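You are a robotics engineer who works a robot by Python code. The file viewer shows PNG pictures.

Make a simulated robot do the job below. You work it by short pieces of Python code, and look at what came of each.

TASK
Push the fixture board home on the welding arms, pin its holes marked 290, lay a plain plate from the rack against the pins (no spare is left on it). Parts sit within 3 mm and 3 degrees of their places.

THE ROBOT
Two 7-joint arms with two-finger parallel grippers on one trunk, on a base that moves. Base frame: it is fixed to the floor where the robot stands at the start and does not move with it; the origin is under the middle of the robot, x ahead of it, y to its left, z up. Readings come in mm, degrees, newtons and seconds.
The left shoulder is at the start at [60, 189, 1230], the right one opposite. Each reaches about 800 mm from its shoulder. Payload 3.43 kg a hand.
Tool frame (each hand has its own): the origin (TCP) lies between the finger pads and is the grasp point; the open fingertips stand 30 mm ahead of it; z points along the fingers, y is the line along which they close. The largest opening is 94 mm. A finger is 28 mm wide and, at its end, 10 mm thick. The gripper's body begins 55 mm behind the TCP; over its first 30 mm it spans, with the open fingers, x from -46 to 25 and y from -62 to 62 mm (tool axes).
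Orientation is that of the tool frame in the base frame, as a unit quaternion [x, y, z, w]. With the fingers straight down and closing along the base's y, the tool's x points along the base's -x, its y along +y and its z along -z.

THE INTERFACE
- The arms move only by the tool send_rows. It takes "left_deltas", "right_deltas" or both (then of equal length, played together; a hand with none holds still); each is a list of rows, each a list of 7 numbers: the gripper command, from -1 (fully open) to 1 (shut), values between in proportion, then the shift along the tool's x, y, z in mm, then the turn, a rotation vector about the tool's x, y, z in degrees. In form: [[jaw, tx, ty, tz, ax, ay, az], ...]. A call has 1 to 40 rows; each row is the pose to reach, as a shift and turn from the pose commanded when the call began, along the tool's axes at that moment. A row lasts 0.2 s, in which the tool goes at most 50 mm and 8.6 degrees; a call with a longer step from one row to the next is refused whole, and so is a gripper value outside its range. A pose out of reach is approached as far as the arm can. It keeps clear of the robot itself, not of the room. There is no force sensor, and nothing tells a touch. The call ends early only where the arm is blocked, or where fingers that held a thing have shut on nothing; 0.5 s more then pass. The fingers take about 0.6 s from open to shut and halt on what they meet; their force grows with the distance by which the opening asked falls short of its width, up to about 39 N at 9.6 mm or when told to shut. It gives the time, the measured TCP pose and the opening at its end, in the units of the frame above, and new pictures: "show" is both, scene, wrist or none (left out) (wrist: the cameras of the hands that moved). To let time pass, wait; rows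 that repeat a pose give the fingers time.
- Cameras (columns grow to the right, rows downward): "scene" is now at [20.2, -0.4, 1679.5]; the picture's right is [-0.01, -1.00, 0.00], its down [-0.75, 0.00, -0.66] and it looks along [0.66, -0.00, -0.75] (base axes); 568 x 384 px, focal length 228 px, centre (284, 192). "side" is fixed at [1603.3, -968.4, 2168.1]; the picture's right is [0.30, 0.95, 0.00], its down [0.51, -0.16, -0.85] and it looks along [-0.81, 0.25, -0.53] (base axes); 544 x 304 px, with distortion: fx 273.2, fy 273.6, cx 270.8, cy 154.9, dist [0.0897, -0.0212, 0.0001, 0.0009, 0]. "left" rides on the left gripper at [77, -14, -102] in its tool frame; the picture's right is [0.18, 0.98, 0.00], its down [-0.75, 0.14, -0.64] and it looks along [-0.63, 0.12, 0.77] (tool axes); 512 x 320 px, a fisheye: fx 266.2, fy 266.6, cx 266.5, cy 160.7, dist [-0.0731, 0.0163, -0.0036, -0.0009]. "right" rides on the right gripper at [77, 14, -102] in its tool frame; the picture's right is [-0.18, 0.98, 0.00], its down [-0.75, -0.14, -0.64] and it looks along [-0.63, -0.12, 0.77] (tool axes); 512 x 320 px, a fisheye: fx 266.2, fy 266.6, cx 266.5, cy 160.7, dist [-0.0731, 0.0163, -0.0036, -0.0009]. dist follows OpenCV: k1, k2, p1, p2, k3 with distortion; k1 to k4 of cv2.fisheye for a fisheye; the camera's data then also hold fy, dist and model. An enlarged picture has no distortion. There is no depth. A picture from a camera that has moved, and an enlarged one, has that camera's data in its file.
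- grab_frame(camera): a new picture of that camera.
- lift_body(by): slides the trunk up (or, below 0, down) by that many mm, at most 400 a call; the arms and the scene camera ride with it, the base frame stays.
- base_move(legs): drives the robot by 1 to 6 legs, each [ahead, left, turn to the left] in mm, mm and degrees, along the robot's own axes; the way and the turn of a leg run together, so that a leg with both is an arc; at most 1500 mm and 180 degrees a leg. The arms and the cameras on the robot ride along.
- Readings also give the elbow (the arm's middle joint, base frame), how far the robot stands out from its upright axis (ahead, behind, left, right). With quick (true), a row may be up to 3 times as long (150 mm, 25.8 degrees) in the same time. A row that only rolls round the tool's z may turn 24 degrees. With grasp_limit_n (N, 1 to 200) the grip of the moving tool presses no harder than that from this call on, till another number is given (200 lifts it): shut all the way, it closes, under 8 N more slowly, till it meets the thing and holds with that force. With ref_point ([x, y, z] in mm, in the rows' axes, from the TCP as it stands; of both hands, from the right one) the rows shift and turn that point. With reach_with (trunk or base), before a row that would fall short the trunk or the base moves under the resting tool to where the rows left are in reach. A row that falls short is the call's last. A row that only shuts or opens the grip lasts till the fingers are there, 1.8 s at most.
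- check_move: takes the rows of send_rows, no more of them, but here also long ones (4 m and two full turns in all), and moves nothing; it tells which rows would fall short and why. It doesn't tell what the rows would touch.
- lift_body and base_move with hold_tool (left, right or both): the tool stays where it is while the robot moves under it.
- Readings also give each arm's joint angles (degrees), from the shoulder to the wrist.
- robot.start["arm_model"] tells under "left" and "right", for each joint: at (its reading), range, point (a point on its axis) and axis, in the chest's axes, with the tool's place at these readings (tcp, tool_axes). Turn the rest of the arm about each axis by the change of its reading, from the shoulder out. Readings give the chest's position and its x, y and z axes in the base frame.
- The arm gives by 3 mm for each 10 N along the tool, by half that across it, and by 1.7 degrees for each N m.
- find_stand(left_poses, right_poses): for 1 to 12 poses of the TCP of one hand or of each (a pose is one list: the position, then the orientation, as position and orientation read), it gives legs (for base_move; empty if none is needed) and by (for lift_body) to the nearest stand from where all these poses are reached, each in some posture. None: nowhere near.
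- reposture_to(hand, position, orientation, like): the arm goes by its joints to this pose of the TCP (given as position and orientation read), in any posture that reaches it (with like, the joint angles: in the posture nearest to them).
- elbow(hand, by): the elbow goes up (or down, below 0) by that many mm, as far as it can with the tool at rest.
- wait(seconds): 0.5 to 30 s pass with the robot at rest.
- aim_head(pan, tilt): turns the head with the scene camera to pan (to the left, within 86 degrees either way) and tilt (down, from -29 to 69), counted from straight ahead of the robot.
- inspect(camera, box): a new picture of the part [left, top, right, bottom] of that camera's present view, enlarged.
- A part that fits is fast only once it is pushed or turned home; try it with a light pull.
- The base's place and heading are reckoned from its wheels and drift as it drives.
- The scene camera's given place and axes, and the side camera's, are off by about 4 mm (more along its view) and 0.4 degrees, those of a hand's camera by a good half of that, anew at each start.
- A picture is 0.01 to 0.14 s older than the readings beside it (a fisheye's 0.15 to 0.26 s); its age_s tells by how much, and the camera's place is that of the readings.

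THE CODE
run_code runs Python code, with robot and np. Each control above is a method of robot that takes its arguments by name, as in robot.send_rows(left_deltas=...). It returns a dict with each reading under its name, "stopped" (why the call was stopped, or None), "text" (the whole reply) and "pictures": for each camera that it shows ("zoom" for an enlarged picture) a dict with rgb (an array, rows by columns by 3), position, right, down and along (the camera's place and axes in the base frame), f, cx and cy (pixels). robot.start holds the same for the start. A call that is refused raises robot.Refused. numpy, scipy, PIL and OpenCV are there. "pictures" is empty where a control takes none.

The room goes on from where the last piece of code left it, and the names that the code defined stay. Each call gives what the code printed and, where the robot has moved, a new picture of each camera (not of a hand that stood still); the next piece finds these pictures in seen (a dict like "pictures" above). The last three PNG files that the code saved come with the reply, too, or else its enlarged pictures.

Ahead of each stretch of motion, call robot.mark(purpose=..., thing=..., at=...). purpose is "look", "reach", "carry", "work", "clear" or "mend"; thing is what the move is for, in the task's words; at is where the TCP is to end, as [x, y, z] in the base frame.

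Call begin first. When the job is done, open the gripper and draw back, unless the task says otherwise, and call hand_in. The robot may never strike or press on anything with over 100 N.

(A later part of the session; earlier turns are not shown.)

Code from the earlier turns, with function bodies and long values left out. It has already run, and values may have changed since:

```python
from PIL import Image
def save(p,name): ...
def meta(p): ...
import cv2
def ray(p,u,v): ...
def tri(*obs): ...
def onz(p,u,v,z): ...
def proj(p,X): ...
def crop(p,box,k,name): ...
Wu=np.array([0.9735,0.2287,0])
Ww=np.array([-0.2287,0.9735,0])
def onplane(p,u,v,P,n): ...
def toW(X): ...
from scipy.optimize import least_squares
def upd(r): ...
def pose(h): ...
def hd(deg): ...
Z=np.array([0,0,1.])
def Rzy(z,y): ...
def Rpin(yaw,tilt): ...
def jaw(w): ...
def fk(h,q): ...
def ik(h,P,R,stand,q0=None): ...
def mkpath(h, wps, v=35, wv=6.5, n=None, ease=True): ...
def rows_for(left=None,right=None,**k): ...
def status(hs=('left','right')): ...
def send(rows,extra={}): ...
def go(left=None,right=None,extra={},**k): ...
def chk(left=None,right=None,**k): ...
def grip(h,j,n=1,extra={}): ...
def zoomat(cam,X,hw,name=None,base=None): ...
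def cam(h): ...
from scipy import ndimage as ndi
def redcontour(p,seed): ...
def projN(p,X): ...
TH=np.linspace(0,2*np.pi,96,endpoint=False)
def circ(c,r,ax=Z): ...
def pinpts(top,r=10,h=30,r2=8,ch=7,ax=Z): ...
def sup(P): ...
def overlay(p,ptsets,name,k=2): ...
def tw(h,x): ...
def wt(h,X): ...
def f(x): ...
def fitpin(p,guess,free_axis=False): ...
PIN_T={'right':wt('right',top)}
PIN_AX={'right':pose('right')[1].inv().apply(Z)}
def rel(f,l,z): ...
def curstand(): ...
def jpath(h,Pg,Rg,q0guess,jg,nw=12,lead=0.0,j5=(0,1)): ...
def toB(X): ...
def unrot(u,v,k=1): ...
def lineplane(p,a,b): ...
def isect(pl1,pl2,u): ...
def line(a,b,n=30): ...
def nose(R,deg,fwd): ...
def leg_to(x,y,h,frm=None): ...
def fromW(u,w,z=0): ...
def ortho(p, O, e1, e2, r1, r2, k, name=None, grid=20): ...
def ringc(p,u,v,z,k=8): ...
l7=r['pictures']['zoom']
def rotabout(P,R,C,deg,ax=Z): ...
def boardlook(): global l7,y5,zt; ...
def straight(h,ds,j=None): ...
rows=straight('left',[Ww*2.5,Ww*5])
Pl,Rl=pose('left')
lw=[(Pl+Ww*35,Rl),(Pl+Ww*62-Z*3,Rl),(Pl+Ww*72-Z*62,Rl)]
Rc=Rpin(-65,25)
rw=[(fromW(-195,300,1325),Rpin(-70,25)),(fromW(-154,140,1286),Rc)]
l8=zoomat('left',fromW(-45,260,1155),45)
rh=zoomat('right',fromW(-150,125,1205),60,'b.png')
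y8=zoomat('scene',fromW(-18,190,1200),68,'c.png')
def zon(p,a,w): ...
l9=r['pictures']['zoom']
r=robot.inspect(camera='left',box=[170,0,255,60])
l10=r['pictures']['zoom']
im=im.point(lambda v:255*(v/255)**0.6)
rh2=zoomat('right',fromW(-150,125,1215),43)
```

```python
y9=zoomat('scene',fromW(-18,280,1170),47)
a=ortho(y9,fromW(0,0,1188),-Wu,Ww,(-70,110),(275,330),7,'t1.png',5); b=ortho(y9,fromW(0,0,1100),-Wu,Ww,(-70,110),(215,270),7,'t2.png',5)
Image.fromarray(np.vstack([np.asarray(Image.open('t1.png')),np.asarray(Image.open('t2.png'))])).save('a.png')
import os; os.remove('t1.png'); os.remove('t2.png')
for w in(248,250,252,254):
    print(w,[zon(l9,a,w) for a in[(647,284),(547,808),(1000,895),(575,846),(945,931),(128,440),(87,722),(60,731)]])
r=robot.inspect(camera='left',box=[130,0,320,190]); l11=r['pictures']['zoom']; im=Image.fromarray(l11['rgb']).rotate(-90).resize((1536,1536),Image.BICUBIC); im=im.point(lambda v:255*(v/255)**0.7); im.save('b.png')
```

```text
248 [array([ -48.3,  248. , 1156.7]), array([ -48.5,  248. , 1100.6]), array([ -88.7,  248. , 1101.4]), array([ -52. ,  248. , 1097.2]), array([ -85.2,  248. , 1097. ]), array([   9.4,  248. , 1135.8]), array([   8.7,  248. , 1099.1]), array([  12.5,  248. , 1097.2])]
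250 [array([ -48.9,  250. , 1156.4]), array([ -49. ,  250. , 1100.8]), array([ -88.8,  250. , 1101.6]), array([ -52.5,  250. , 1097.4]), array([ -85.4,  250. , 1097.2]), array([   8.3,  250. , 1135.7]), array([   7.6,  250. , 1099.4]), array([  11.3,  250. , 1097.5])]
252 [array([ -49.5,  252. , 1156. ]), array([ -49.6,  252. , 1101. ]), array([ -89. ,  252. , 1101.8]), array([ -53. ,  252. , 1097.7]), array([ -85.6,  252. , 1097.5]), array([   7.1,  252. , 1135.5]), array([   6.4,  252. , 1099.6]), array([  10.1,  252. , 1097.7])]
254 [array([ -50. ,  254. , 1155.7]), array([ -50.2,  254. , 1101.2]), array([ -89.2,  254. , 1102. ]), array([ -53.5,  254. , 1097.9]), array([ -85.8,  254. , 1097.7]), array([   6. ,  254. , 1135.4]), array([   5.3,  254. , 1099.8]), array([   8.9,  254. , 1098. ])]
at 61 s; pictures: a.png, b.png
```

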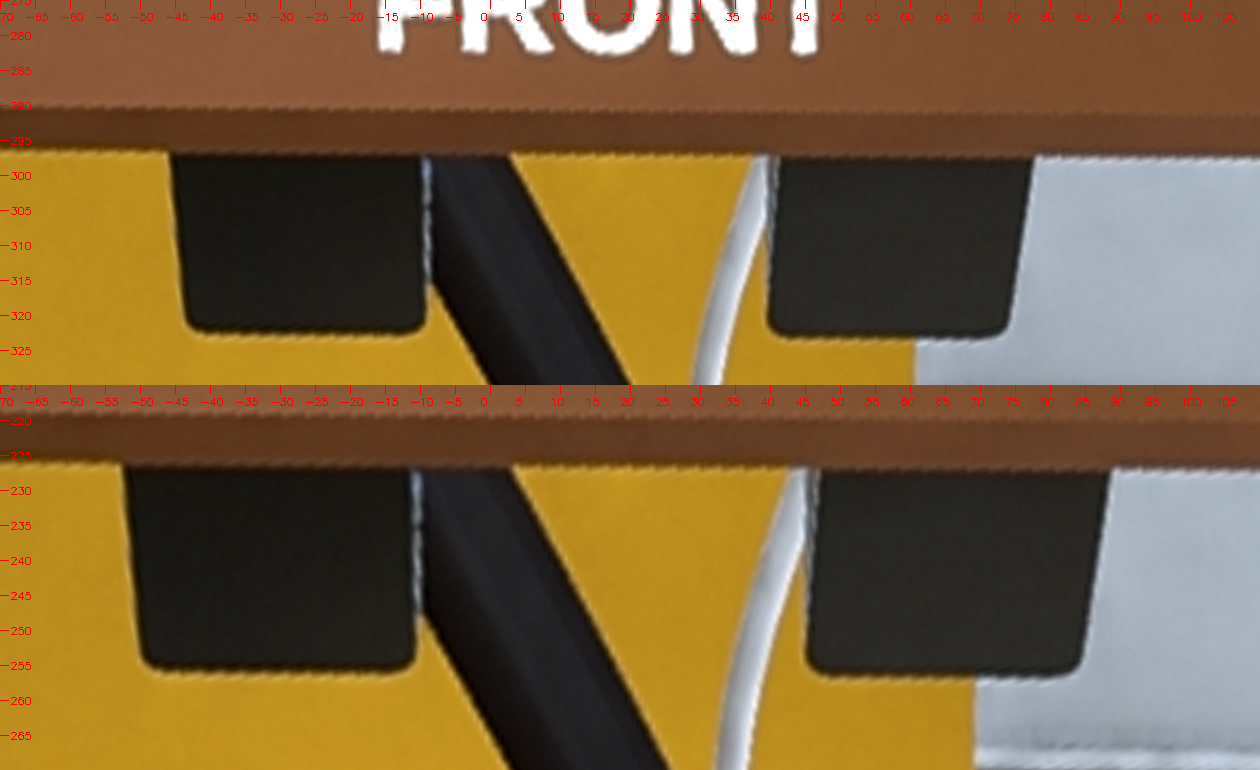

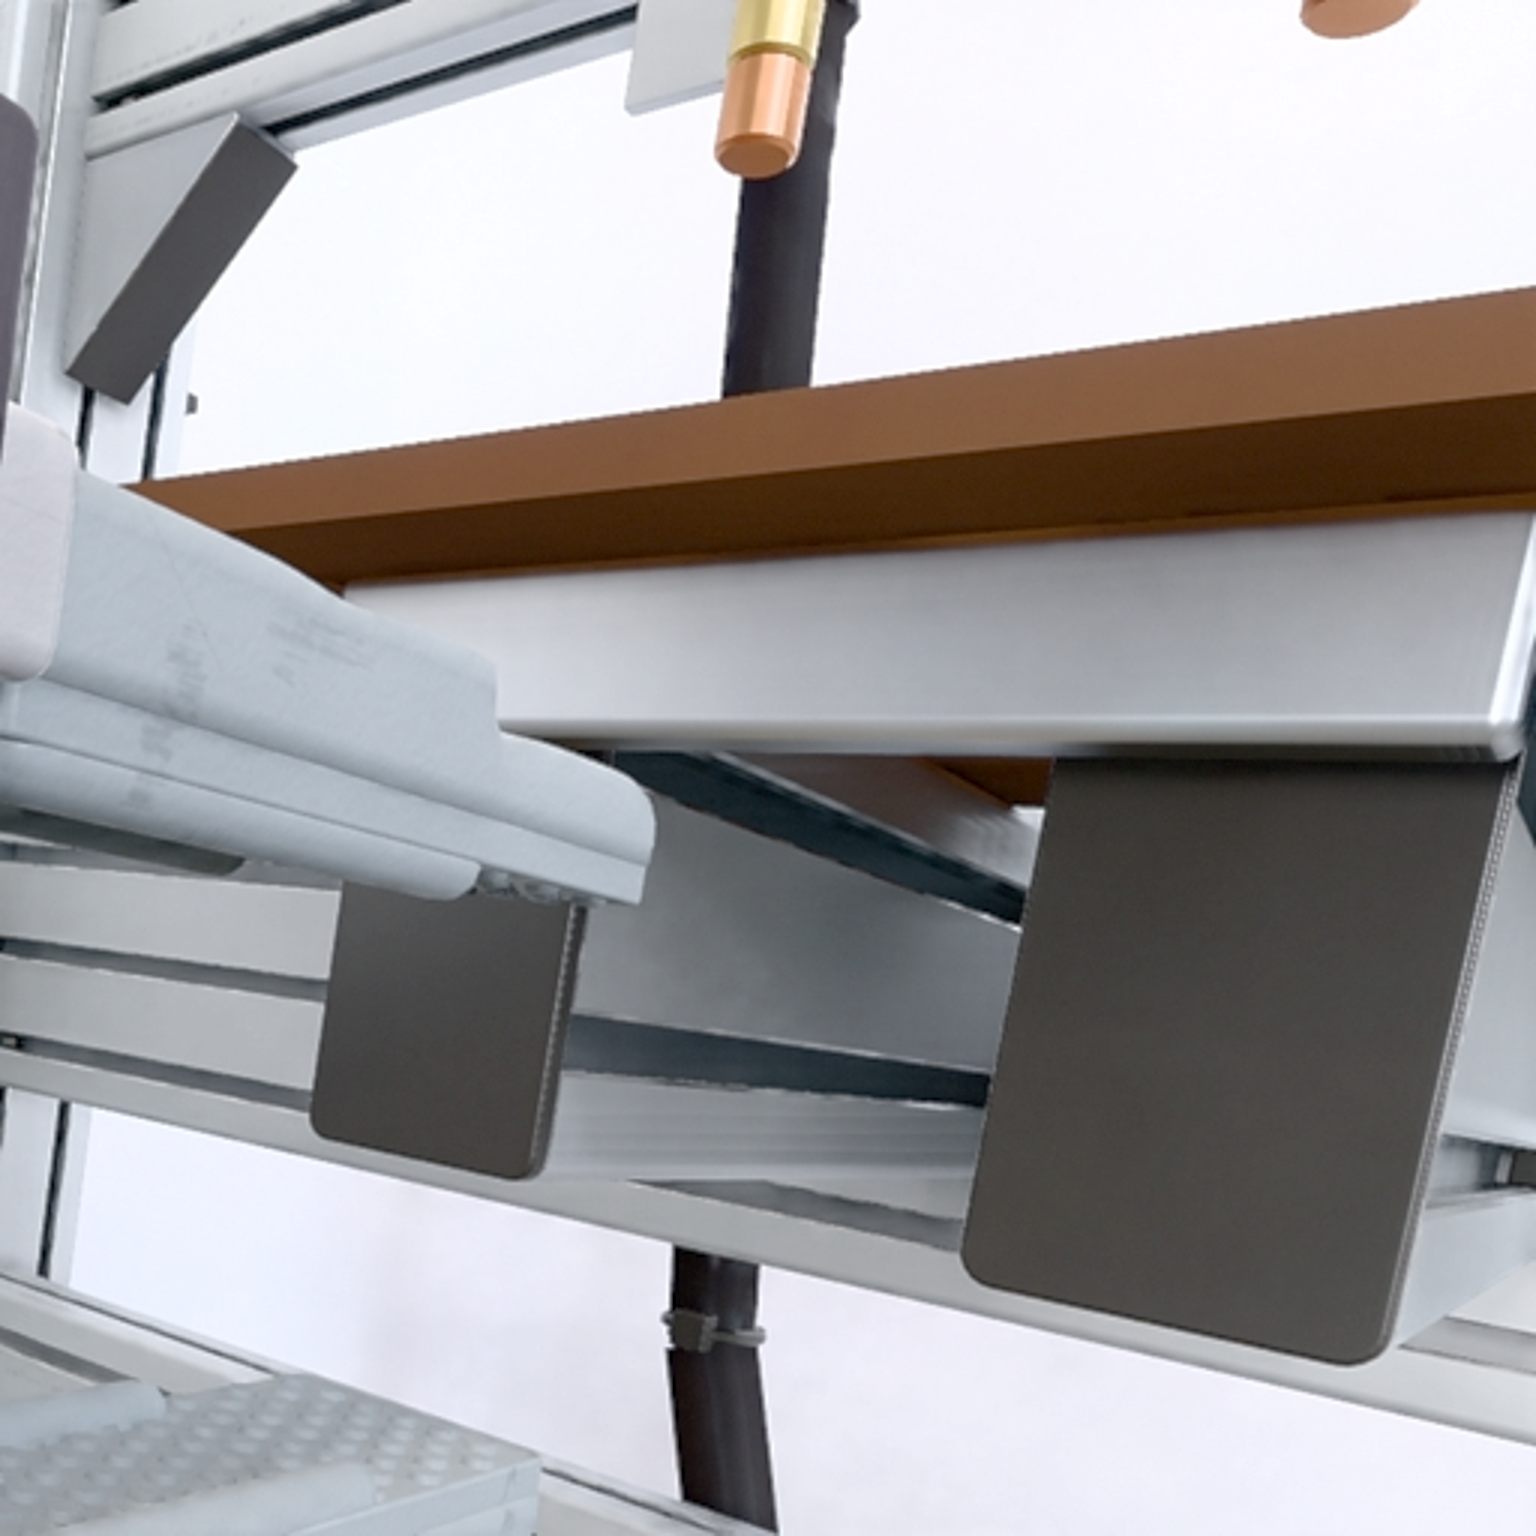

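```python
def ringfit(p,X,k=10):
    X=np.array(X,float)
    for it in range(3):
        im=ortho(p,X,np.array([1.,0,0]),np.array([0,1.,0]),(-18,18),(-18,18),k).astype(float)
        g=im[...,2]; c=18*k-.5; rr=np.arange(6.3 if it else 6.0,12.5 if it else 14,.05); po=[];pi_=[]
        for t in TH:
            pr=ndi.map_coordinates(g,[c+rr*k*np.sin(t),c+rr*k*np.cos(t)],order=1); lo,hi=pr.min(),pr.max()
            m=pr>(lo+hi)/2
            if hi-lo>60 and not m[0] and not m[-1]:
                idx=np.nonzero(m)[0]
                if rr[idx[-1]]-rr[idx[0]]<2.6: po.append(rr[idx[-1]]*np.array([np.cos(t),np.sin(t)])); pi_.append(rr[idx[0]]*np.array([np.cos(t),np.sin(t)]))
        po=np.array(po);pi_=np.array(pi_)
        s=least_squares(lambda x:np.r_[np.linalg.norm(po-x[:2],axis=1)-x[2],np.linalg.norm(pi_-x[:2],axis=1)-x[3]],[0,0,10,8.4],loss='soft_l1',f_scale=.1)
        X=X+[s.x[0],s.x[1],0]
    return X,round(s.x[2],2),round(s.x[3],2),len(po)
for z in(1184,1186,1188):
    c=ringfit(rh,onz(rh,252,283,z)); f_=ringfit(rh,onz(rh,436,123,z)); print(z,toW(c[0]),c[1:],toW(f_[0]),f_[1:],round(np.linalg.norm(c[0]-f_[0]),2),'hole d',np.linalg.norm(onz(rh2,411/2,430/2,z)-onz(rh2,554/2,426/2,z)).round(2))
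HS={n:ringfit(y8,onz(y8,*a,1186)) for n,a in dict(a=(93,229),b=(156,125),c=(433,173.5),d=(141,191.5),e=(183,156),f=(395,193)).items()}
for n,v in HS.items(): print(n,toW(v[0]),v[1:])
print('bc',np.linalg.norm(HS['b'][0]-HS['c'][0]),'cf',np.linalg.norm(HS['f'][0]-HS['c'][0]))
rh3=zoomat('right',fromW(95,130,1186),30)
for z in(1184,1186,1188):
    try: b_=ringfit(rh3,HS['b'][0]*[1,1,0]+Z*z-Wu*2); print(z,toW(b_[0]),b_[1:])
    except Exception as e: print(e)
rp=zoomat('right',tw('right',PIN_T['right']-22*PIN_AX['right']),43)
top=tw('right',PIN_T['right']); ax=pose('right')[1].apply(PIN_AX['right']); print(toW(top),ax*100)
overlay(rp,[pinpts(top,10,26.2,7.9,6.7,ax),circ(top-ax*42,5,ax),circ(top-ax*45,3,ax)],'a.png'); save(rh3,'b.png')
```

```text
1184 [-150.5  107.9 1184. ] (np.float64(9.61), np.float64(8.1), 96) [-115.7  143.8 1184. ] (np.float64(9.62), np.float64(8.11), 96) 49.99 hole d 10.98
1186 [-150.6  109.6 1186. ] (np.float64(9.49), np.float64(8.0), 96) [-116.3  145.1 1186. ] (np.float64(9.5), np.float64(8.01), 96) 49.38 hole d 10.84
1188 [-150.8  111.4 1188. ] (np.float64(9.37), np.float64(7.9), 96) [-116.9  146.5 1188. ] (np.float64(9.39), np.float64(7.91), 96) 48.76 hole d 10.71
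a [ 137.9  258.1 1186. ] (np.float64(9.55), np.float64(7.41), 96)
b [ 111.8  113.4 1186. ] (np.float64(9.6), np.float64(7.33), 94)
c [-148.2  115.  1186. ] (np.float64(9.56), np.float64(7.33), 93)
d [ 107.5  203.5 1186. ] (np.float64(9.6), np.float64(7.37), 94)
e [  78.9  148.4 1186. ] (np.float64(9.57), np.float64(7.39), 95)
f [-115.   149.7 1186. ] (np.float64(9.57), np.float64(7.36), 93)
bc 259.9275773443127 cf 47.97750391391905
operands could not be broadcast together with shapes (0,) (2,) 
operands could not be broadcast together with shapes (0,) (2,) 
1188 [ 115.9  107.1 1188. ] (np.float64(9.56), np.float64(7.95), 96)
[-151.   132.5 1276. ] [  0.   -0.4 100. ]
at 61 s; pictures: a.png, b.png
```

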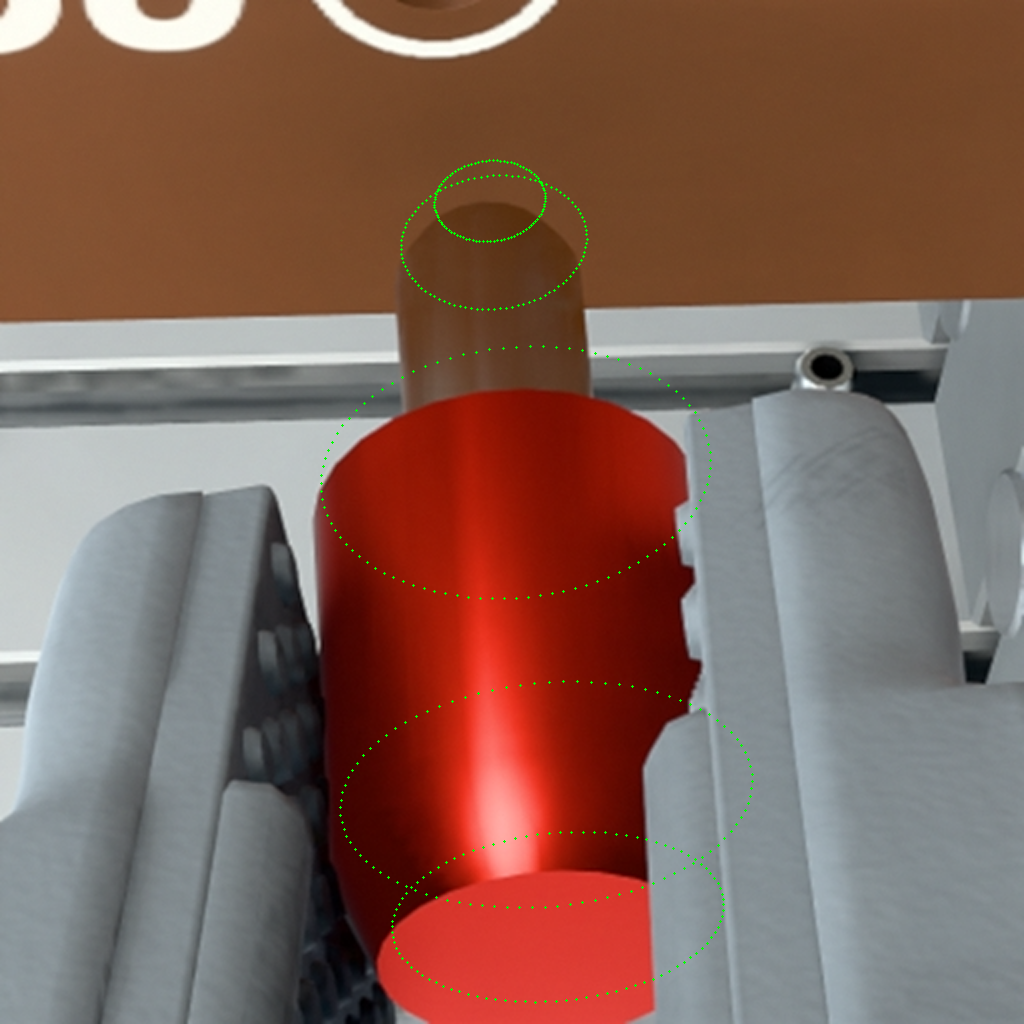

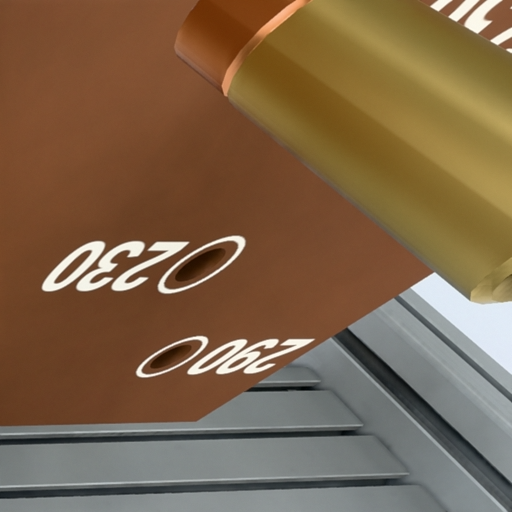

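```python
def hullpts(p,X):
    uv=projN(p,X); i=cv2.convexHull(uv.astype(np.float32),returnPoints=False)[:,0]; return uv[i]
def sdist(H,Q):
    # signed distance of points Q to convex polygon H (outside positive)
    E=np.roll(H,-1,0)-H; L=np.linalg.norm(E,axis=1); k=L>1e-6; N=np.c_[E[k,1],-E[k,0]]/L[k,None]; Hk=H[k]
    if ((H.mean(0)-Hk)*N).sum(1).mean()>0: N=-N
    return ((Q[:,None,:]-Hk[None])*N[None]).sum(2).max(1)
def edgepts(p,H,rng=5,step=3,thr=12):
    im=ndi.gaussian_filter(np.asarray(p['rgb']).astype(float),(0.7,0.7,0)); out=[];nr=[]
    Hc=np.vstack([H,H[:1]]); s=np.r_[0,np.cumsum(np.linalg.norm(np.diff(Hc,axis=0),axis=1))]; c=H.mean(0)
    at=lambda t:np.array([np.interp(t%s[-1],s,Hc[:,0]),np.interp(t%s[-1],s,Hc[:,1])])
    for t in np.arange(0,s[-1],step):
        q=at(t); d=at(t+2)-at(t-2); n=np.array([d[1],-d[0]])/np.linalg.norm(d)
        if n@(q-c)<0:n=-n
        o=np.arange(-rng,rng+.01,.2); xy=q+o[:,None]*n-.5
        pr=np.array([ndi.map_coordinates(im[...,k],[xy[:,1],xy[:,0]],order=1,mode='nearest') for k in range(3)])
        g=np.linalg.norm(ndi.gaussian_filter1d(pr,3,axis=1,order=1),axis=0)*5; i=g.argmax()
        if 2<i<len(o)-3 and g[i]>thr: out.append(q+o[i]*n); nr.append(n)
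    return np.array(out),np.array(nr)
def heldfit(h,p,top0,ax0,name=None,prior=30):
    x=np.r_[top0,ax0[0]/ax0[2],ax0[1]/ax0[2]]; a0=x[3:].copy(); sg=1 if h=='right' else -1
    def parts(x):
        ax=np.array([x[3],x[4],1]);ax/=np.linalg.norm(ax);t=x[:3]
        return [pinpts(t,10,26,8,6.7,ax),circ(t,8,ax),np.vstack([circ(t-ax*26,5,ax),circ(t-ax*44,5,ax)])],ax
    for rng in(6,3,2.5):
        P,ax=parts(x); H=[hullpts(p,X) for X in P]; Q=[]
        e,n=edgepts(p,H[0],rng,thr=6); Q.append(e[((n[:,1]<-0.55)&(sg*n[:,0]<0.6))|((n[:,1]>0.9)&(sg*n[:,0]<0.3))])
        e,n=edgepts(p,H[1],rng,thr=6); Q.append(e[sg*n[:,0]<0.25])
        e,n=edgepts(p,H[2],rng,step=2,thr=5); v0=projN(p,[x[:3]-ax*39])[0,1]; v1=projN(p,[x[:3]-ax*34])[0,1]
        Q.append(e[(abs(n[:,0])>0.98)&(e[:,1]>v0)&(e[:,1]<v1)])
        def f(x):
            P,_=parts(x); return np.concatenate([sdist(hullpts(p,X),q) for X,q in zip(P,Q) if len(q)]+[(x[3:]-a0)*prior])
        s=least_squares(f,x,loss='soft_l1',f_scale=.4,diff_step=None,x_scale=[1,1,1,.02,.02]); x=s.x
    P,ax=parts(x)
    if name:
        overlay(p,P,name); im=np.asarray(Image.open(name)).copy()
        for q in np.vstack(Q): cv2.circle(im,(int(q[0]*2),int(q[1]*2)),2,(0,0,255),-1)
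        Image.fromarray(im).save(name)
    print('fit rms',round(float(np.median(abs(s.fun))),2),[len(q) for q in Q],[round(float(np.median(sdist(hullpts(p,X),q))),2) for X,q in zip(P,Q) if len(q)])
    return x[:3],ax
def initheld(h,p,top0,ax0):
    c=redcontour(p,proj(p,top0-13*ax0)); sg=1 if h=='right' else -1
    for it in range(3):
        m=projN(p,pinpts(top0,10,26,8,6.7,ax0)); d=(top0-p['position'])@p['along']
        du=(c[:,0].min()-m[:,0].min()) if sg>0 else (c[:,0].max()-m[:,0].max()); dv=(c[:,1].min()-m[:,1].min()+c[:,1].max()-m[:,1].max())/2
        top0=top0+(p['right']*du+p['down']*dv)*d/p['f']
    return top0
rp=zoomat('right',top-18*ax,46)
t0=initheld('right',rp,top,ax); t1,a1=heldfit('right',rp,t0,ax,'a.png'); print(toW(t1),wt('right',t1),a1*100,'tip',toW(t1-a1*42))
t2,a2=heldfit('right',rp,t0,ax,prior=3000); print(toW(t2),wt('right',t2),a2*100,'tip',toW(t2-a2*42))
```

```text
fit rms 0.11 [89, 87, 35] [-0.09, -0.09, -0.13]
[-151.7  131.3 1277.3] [-3.2 -0.7 12. ] [ -0.7  -0.3 100. ] tip [-151.4  131.4 1235.3]
fit rms 0.11 [89, 89, 35] [-0.09, 0.11, -0.13]
[-151.7  131.3 1277.3] [-3.3 -0.7 12.1] [ -0.6  -0.4 100. ] tip [-151.4  131.4 1235.3]
at 61 s; pictures: a.png
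```

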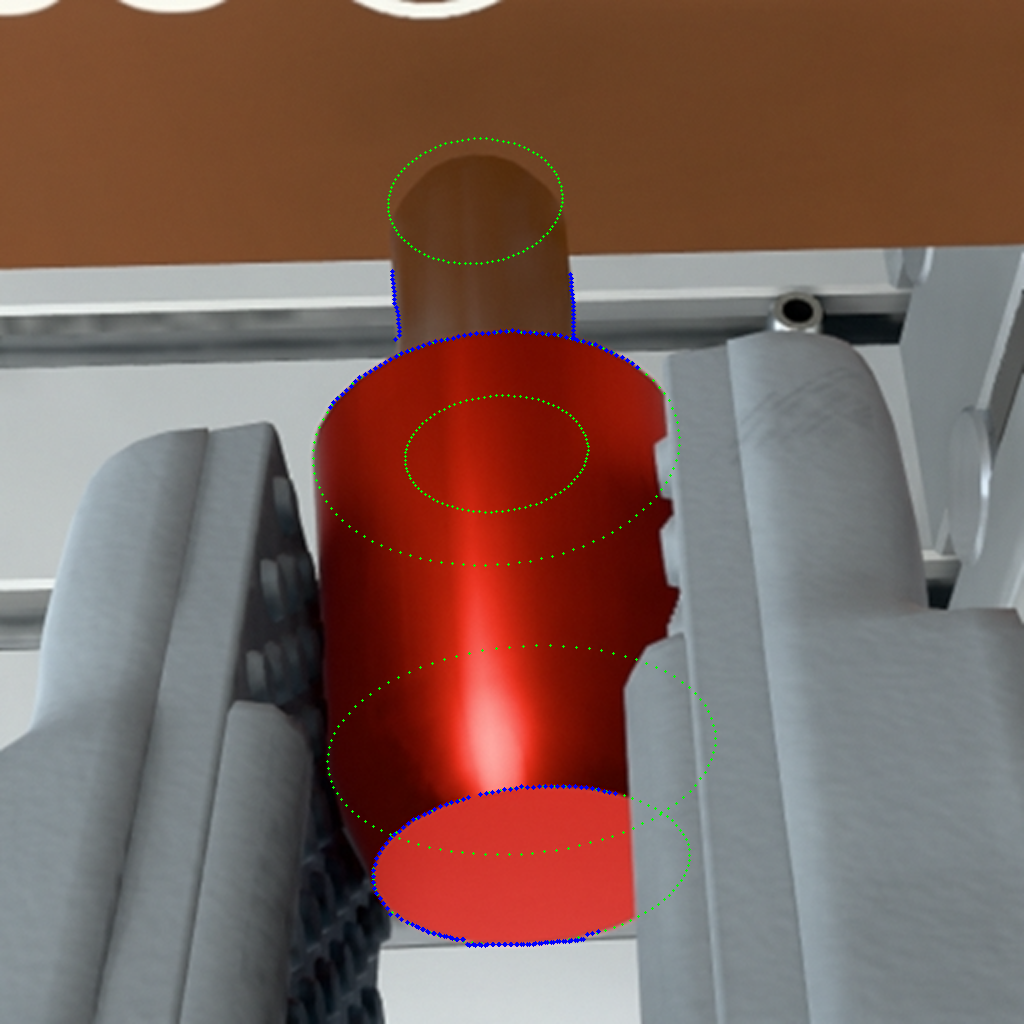

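```python
PIN_T['right']=wt('right',t1); PIN_AX['right']=pose('right')[1].inv().apply(a1)
def tip(h,d=46): return tw(h,PIN_T[h]-d*PIN_AX[h])
def twoRing(p,X1,X2,dist):
    A=ringfit(p,X1);B_=ringfit(p,X2); k=dist/np.linalg.norm(A[0]-B_[0]); o=p['position']
    print('rings',[ (round(float((r[1]+r[2])/2*k),3),r[3]) for r in(A,B_)])
    return o+(A[0]-o)*k,o+(B_[0]-o)*k
hc,hf=twoRing(rh,onz(rh,252,283,1190),onz(rh,436,123,1190),48.0); print(toW(hc),toW(hf))
Pr,Rr=pose('right'); d=hc-tip('right')
go(right=[(Pr+d*[.8,.8,0]+Z*(d[2]+22),Rr),(Pr+d+Z*7,Rr)],v=13)
def holelook(h,X1,X2,dist,hw=75):
    p=zoomat(h,X1*0.6+X2*0.4,hw); A,B_=twoRing(p,X1,X2,dist); t=tip(h)
    print('hole',toW(A),'tip',toW(t),'diff',np.round(toW(A)-toW(t),2).tolist(),'axis',np.round(pose(h)[1].apply(PIN_AX[h])*57.3,1))
    overlay(p,[circ(A,5.3),circ([t[0],t[1],A[2]],2.5)],'a.png'); return p,A,B_
rh4,hc2,hf2=holelook('right',hc,hf,48.0)
print('two-view',toW(tri((rh,*proj(rh,hc)),(rh4,*proj(rh4,hc2)))[0]))
zoomat('scene',hc+Z*20,47,'b.png');
```

```text
rings [(8.499, 96), (8.514, 96)]
[-151.   113.6 1190.5] [-117.6  148.1 1190.5]
right [-40.9, -934.1, 1251.5] [0.526, 0.823, -0.116, 0.181] w 18.4 q [-4.8, 57.4, -3.6, 56.6, 4.5, 44.8, -10.0]
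base [-68.3, -230.2, -77.2] chest [-69.4, -232.7, 1350.1] stopped None t 62.8
rings [(8.495, 89), (8.525, 96)]
hole [-153.7  114.9 1189.3] tip [-151.8  113.4 1195.9] diff [-1.86, 1.51, -6.61] axis [-0.4 -0.2 57.3]
two-view [-150.2   88.2 1162. ]
at 63 s; pictures: scene, right, side, a.png, b.png
```

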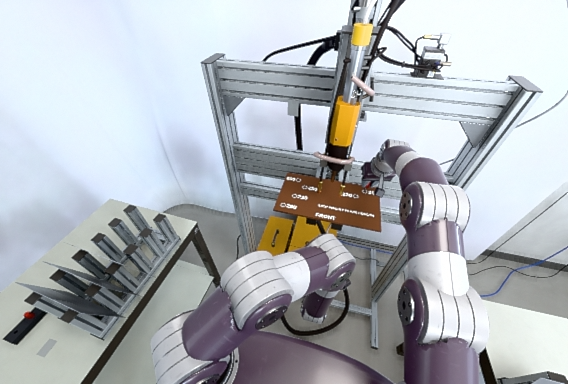

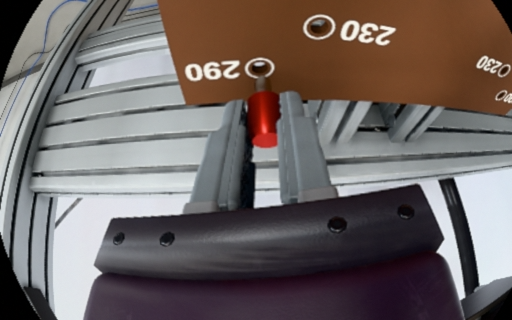

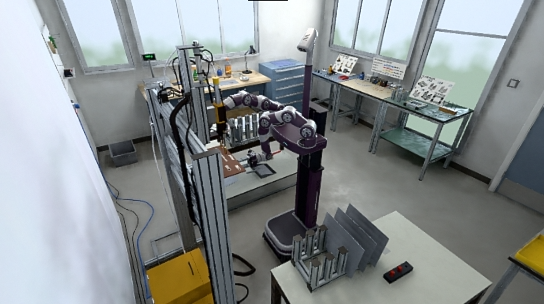

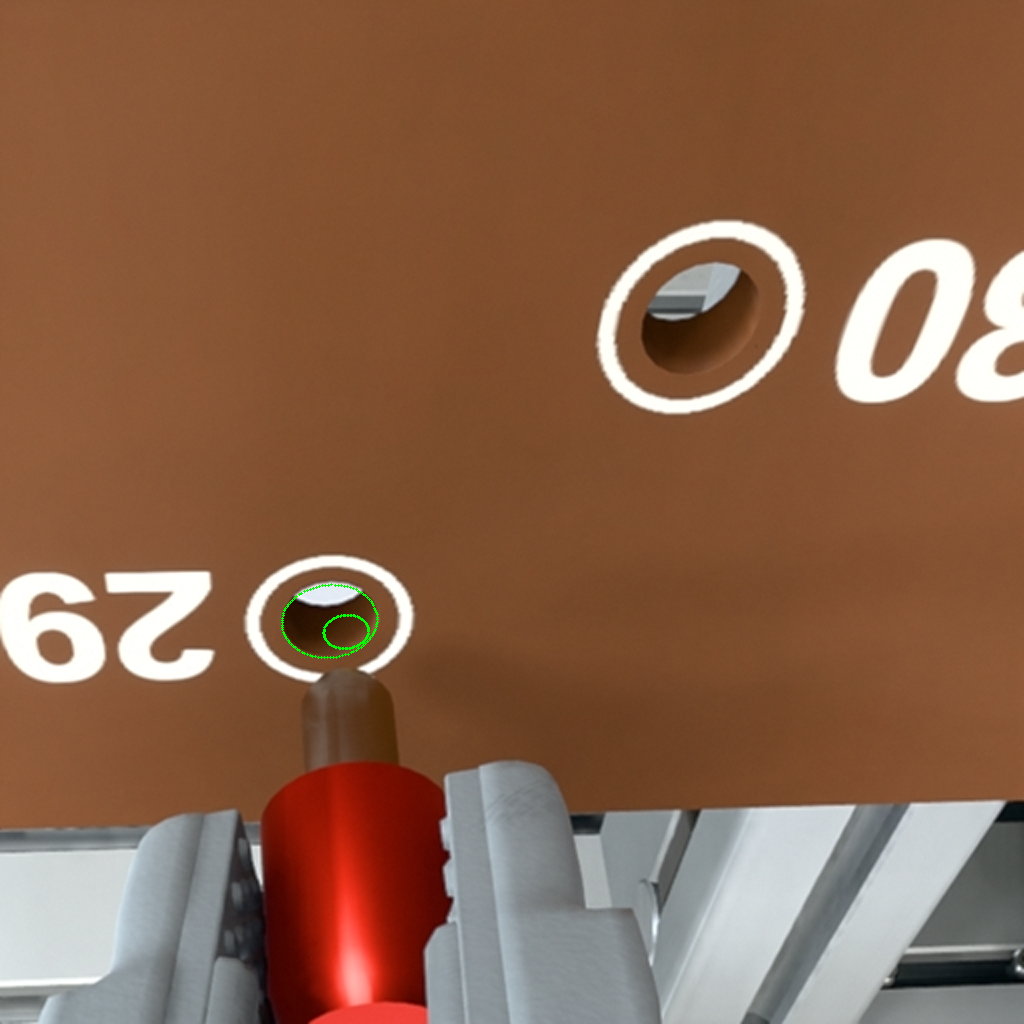

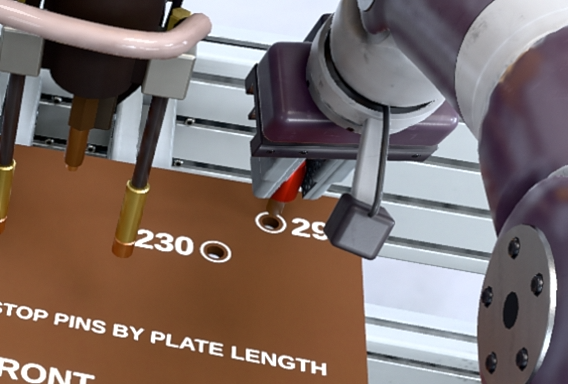

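```python
d=-1.86*Wu+1.3*Ww
send({'right':straight('right',[d-Z*1.5,d-Z*4])})
rh4,hc2,hf2=holelook('right',hc2,hf2,48.0)
```

```text
right [-43.5, -931.5, 1247.8] [0.526, 0.823, -0.116, 0.182] w 18.4 q [-4.7, 57.1, -3.2, 57.4, 4.6, 44.0, -10.3]
base [-68.3, -230.2, -77.2] chest [-69.4, -232.6, 1350.1] stopped None t 63.6
rings [(8.497, 77), (8.512, 96)]
hole [-151.7  113.6 1187.9] tip [-153.7  116.5 1192.2] diff [1.98, -2.91, -4.3] axis [-0.5 -0.1 57.3]
at 64 s; pictures: scene, right, side, a.png
```

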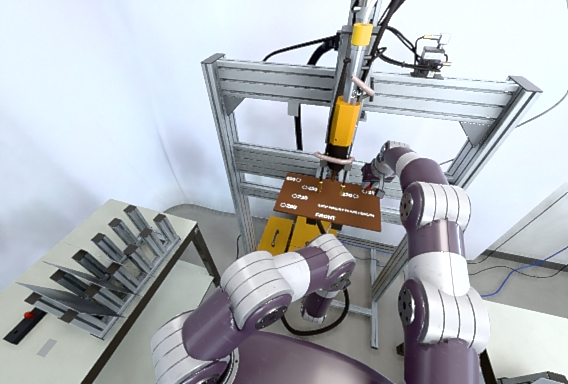

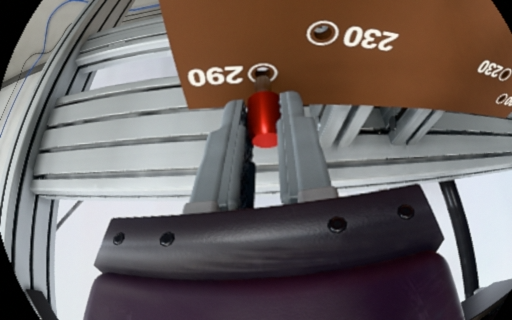

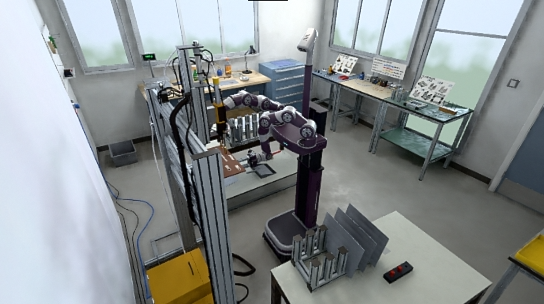

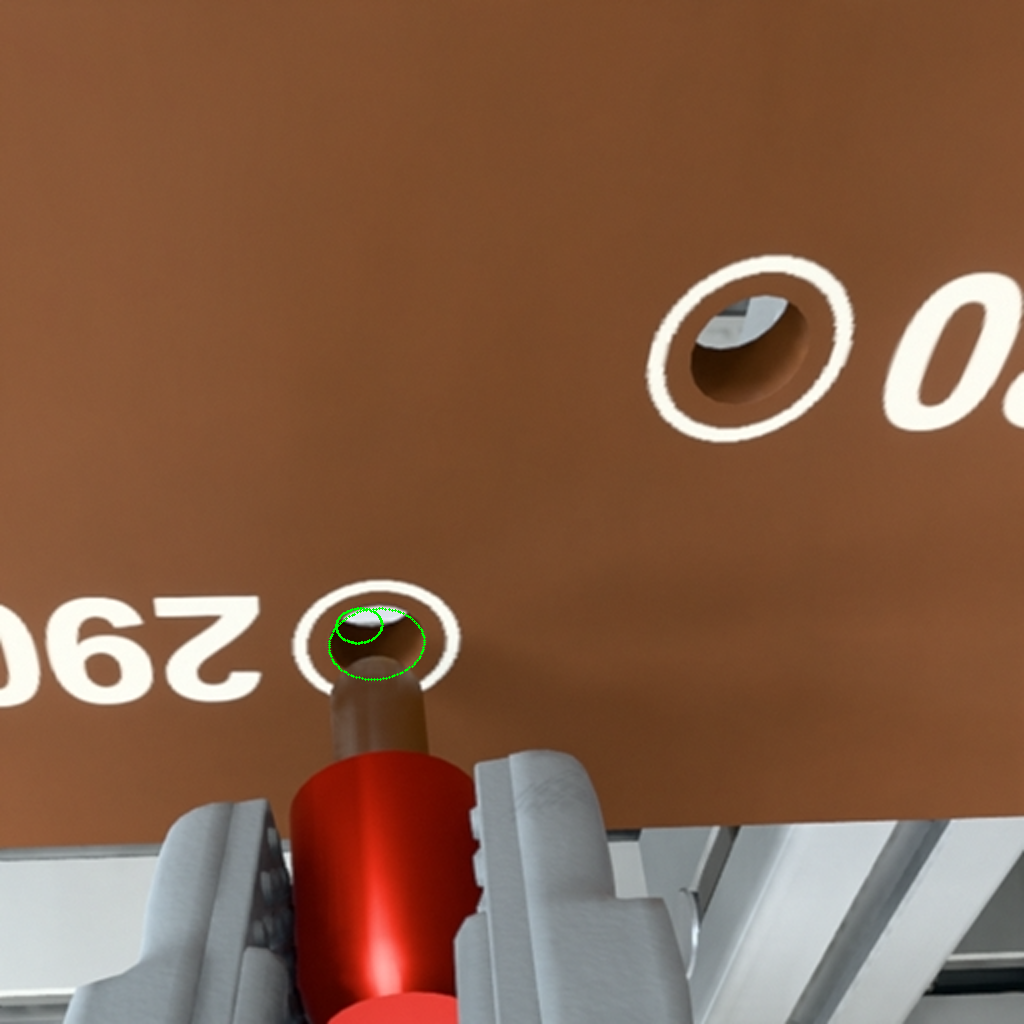

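```python
def CM(p): return np.array([p['right'],p['down'],p['along']])
PIN_C={'right':(CM(rp)@(t1-rp['position']),CM(rp)@a1)}
def pinw(h,p): t,a=PIN_C[h]; return p['position']+CM(p).T@t,CM(p).T@a
def holelook(h,X1,X2,dist,hw=75):
    p=zoomat(h,X1*0.6+X2*0.4,hw); A,B_=twoRing(p,X1,X2,dist); t,a=pinw(h,p); t=t-46*a
    print('hole',toW(A),'tip',toW(t),'diff',np.round(toW(A)-toW(t),2).tolist(),'axis',np.round(a*57.3,1),'cam in tool',wt(h,p['position']))
    overlay(p,[circ(A,5.3),circ([t[0],t[1],A[2]],2.5)],'a.png'); return p,A,B_,A-t
rh4,hc2,hf2,d=holelook('right',hc2,hf2,48.0)
t,a=pinw('right',rh4); rp2=zoomat('right',t-25*a,52); t3,a3=heldfit('right',rp2,t,a,'b.png'); print(toW(t),toW(t3),a*57.3,a3*57.3)
A=ringfit(rp2,hc2); print(toW(A[0]),A[1:])
```

```text
rings [(8.503, 77), (8.518, 96)]
hole [-151.7  113.5 1187.9] tip [-152.4  115.4 1193. ] diff [0.74, -1.91, -5.12] axis [-0.4 -0.2 57.3] cam in tool [  75.4   14.5 -101.6]
fit rms 0.1 [77, 76, 28] [-0.08, 0.08, -0.13]
[-152.8  115.3 1239. ] [-152.8  115.3 1239. ] [-0.4 -0.2 57.3] [-0.4 -0.3 57.3]
[-151.7  113.6 1187.9] (np.float64(9.21), np.float64(7.78), 77)
at 64 s; pictures: a.png, b.png
```

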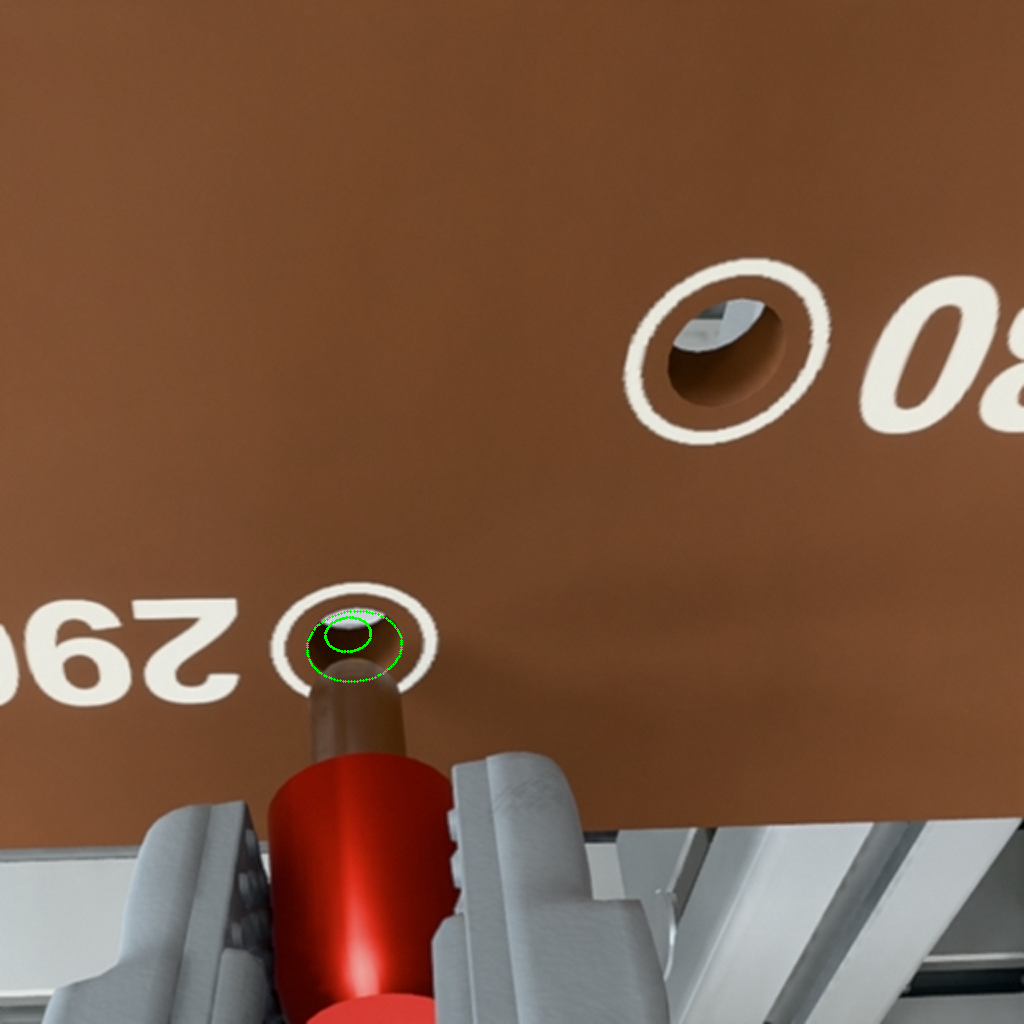

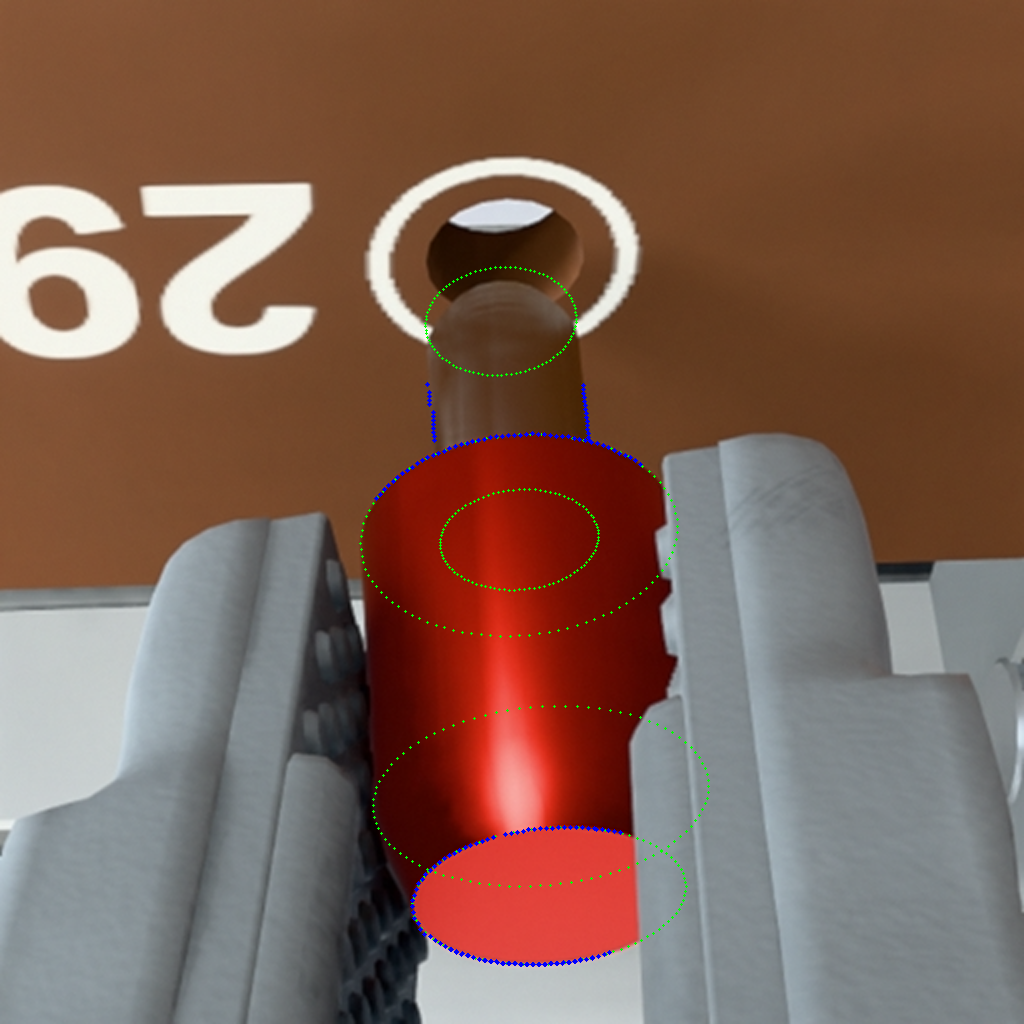

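```python
robot.mark(purpose='work',thing='first pin',at=(pose('right')[0]+d-Z*20).tolist())
dh=d*[1,1,0]
send({'right':straight('right',[dh-Z*1.5,dh-Z*4.5,dh-Z*8,dh-Z*12])})
rh4,hc2,hf2,d=holelook('right',hc2,hf2,48.0)
t,a=pinw('right',rh4); rp2=zoomat('right',t-25*a,52); t3,a3=heldfit('right',rp2,t,a,'b.png'); print(toW(t),toW(t3),a*57.3,a3*57.3)
```

```text
right [-43.0, -933.9, 1236.8] [0.526, 0.823, -0.116, 0.182] w 18.4 q [-4.7, 58.0, -2.6, 57.3, 4.7, 42.6, -10.4]
base [-68.3, -230.2, -77.2] chest [-69.4, -232.5, 1350.1] stopped None t 64.7
rings [(8.514, 77), (8.514, 96)]
hole [-152.5  112.8 1187.5] tip [-152.6  112.7 1182.3] diff [0.04, 0.14, 5.12] axis [-0.4 -0.1 57.3] cam in tool [  75.4   14.5 -101.6]
fit rms 0.1 [77, 76, 30] [-0.1, 0.08, 0.28]
[-152.9  112.7 1228.3] [-152.9  112.7 1228.3] [-0.4 -0.1 57.3] [-0.4 -0.1 57.3]
at 65 s; pictures: scene, right, side, a.png, b.png
```

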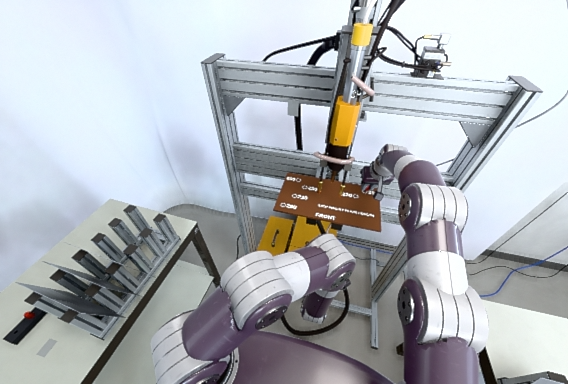

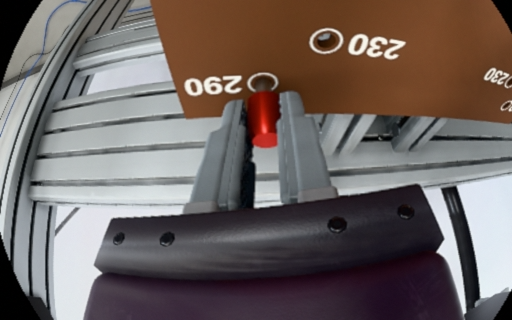

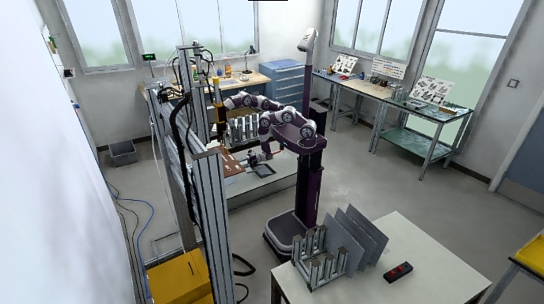

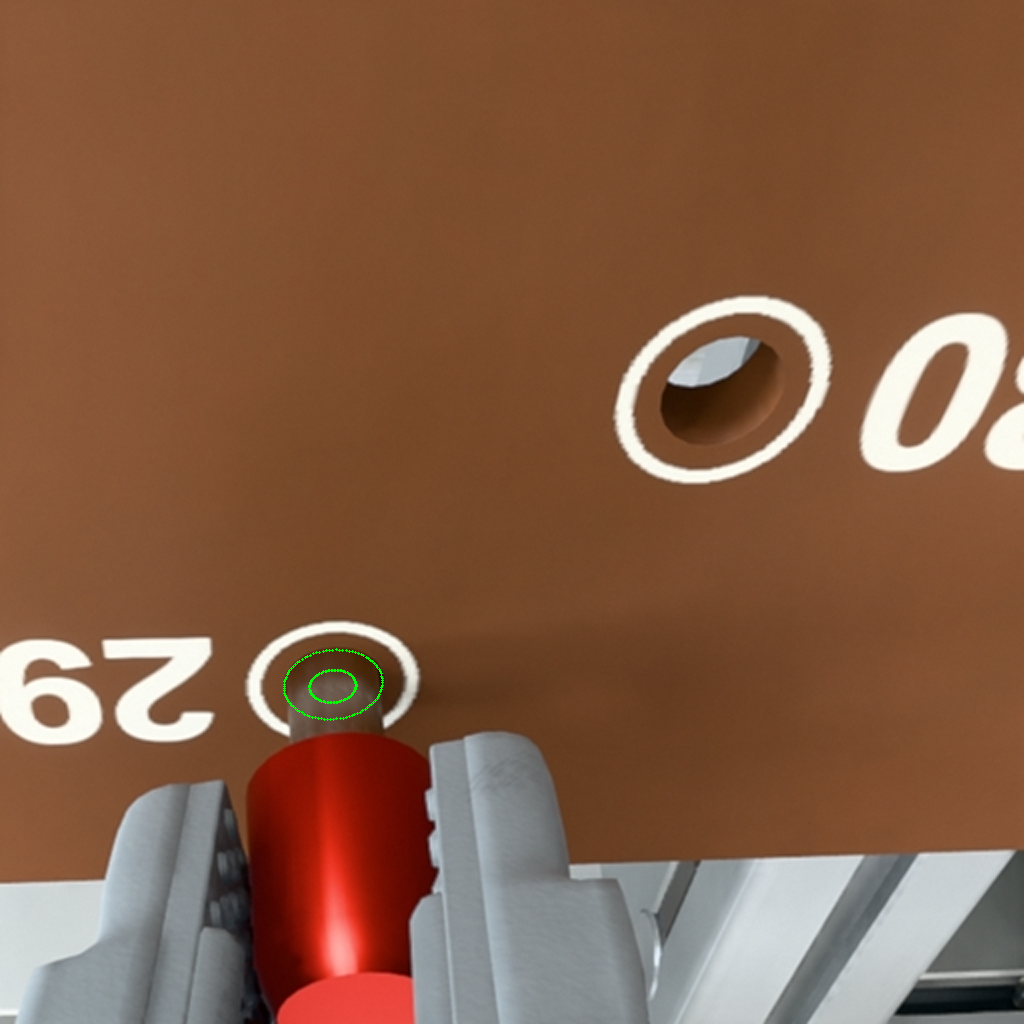

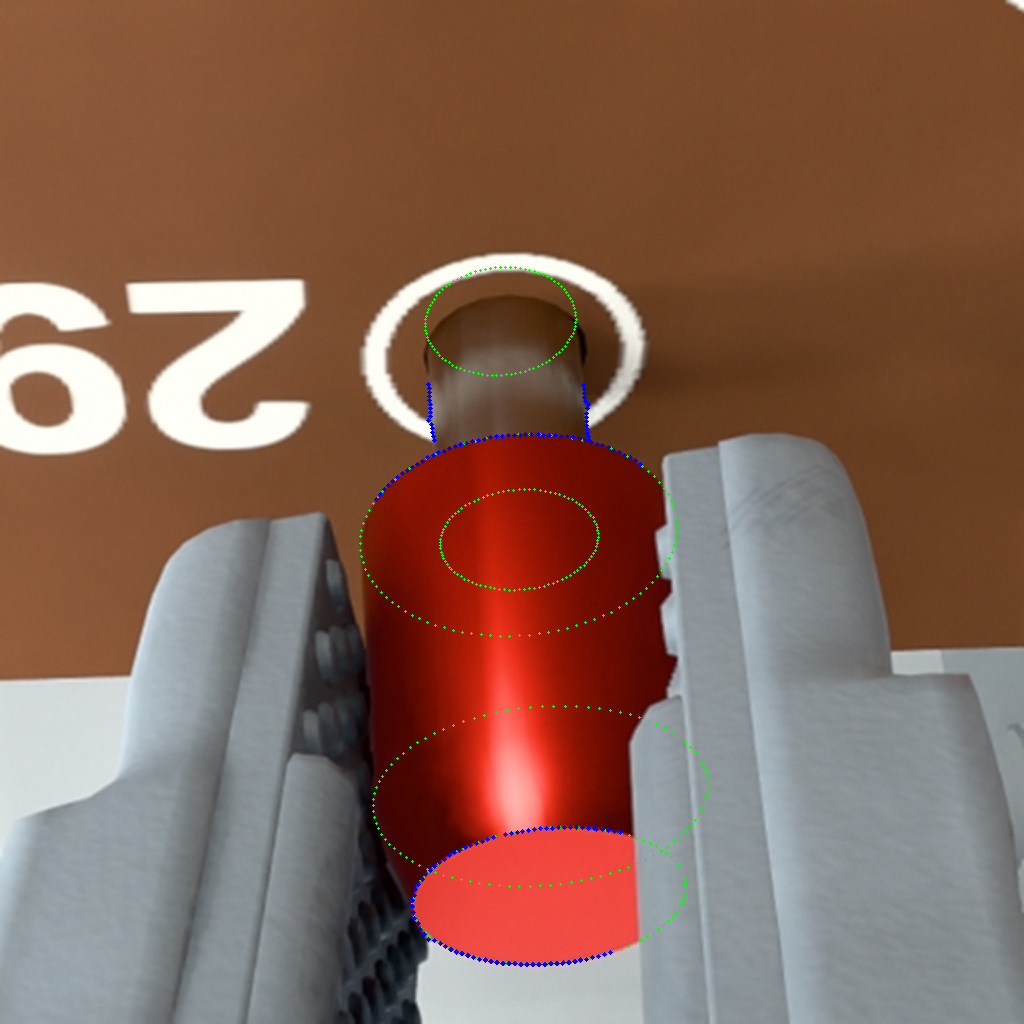

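```python
send({'right':straight('right',[-Z*4,-Z*9,-Z*12.5,-Z*14])})
t,a=pinw('right',cam('right')); rp2=zoomat('right',t-25*a+Ww*12+Wu*10,72,'a.png'); F_=ringfit(rp2,hf2); k=8.51/((F_[1]+F_[2])/2); o=rp2['position']; print('board z',toW(o+(F_[0]-o)*k),'head bottom',toW(t-26*a))
def boardcheck():
    p=zoomat('scene',fromW(-18,190,1200),68,'b.png')
    for n in 'abde':
        try: print(n,toW(ringfit(p,HS[n][0])[0])-toW(HS[n][0]),end=' ')
        except Exception as e: print(n,'hidden',end=' ')
    print(); return p
boardcheck();
```

```text
right [-42.4, -933.4, 1224.4] [0.525, 0.823, -0.116, 0.183] w 18.4 q [-4.7, 58.5, -1.8, 57.7, 4.9, 40.8, -10.6]
base [-68.3, -230.2, -77.2] chest [-69.4, -232.5, 1350.1] stopped None t 65.6
board z [-120.   148.  1186.9] head bottom [-153.1  113.  1189.4]
a [ 0.1 -0.1  0. ] b [ 0.1 -0.1  0. ] d [ 0.1 -0.1  0. ] e [ 0.1 -0.1  0. ]
at 66 s; pictures: scene, right, side, a.png, b.png
```

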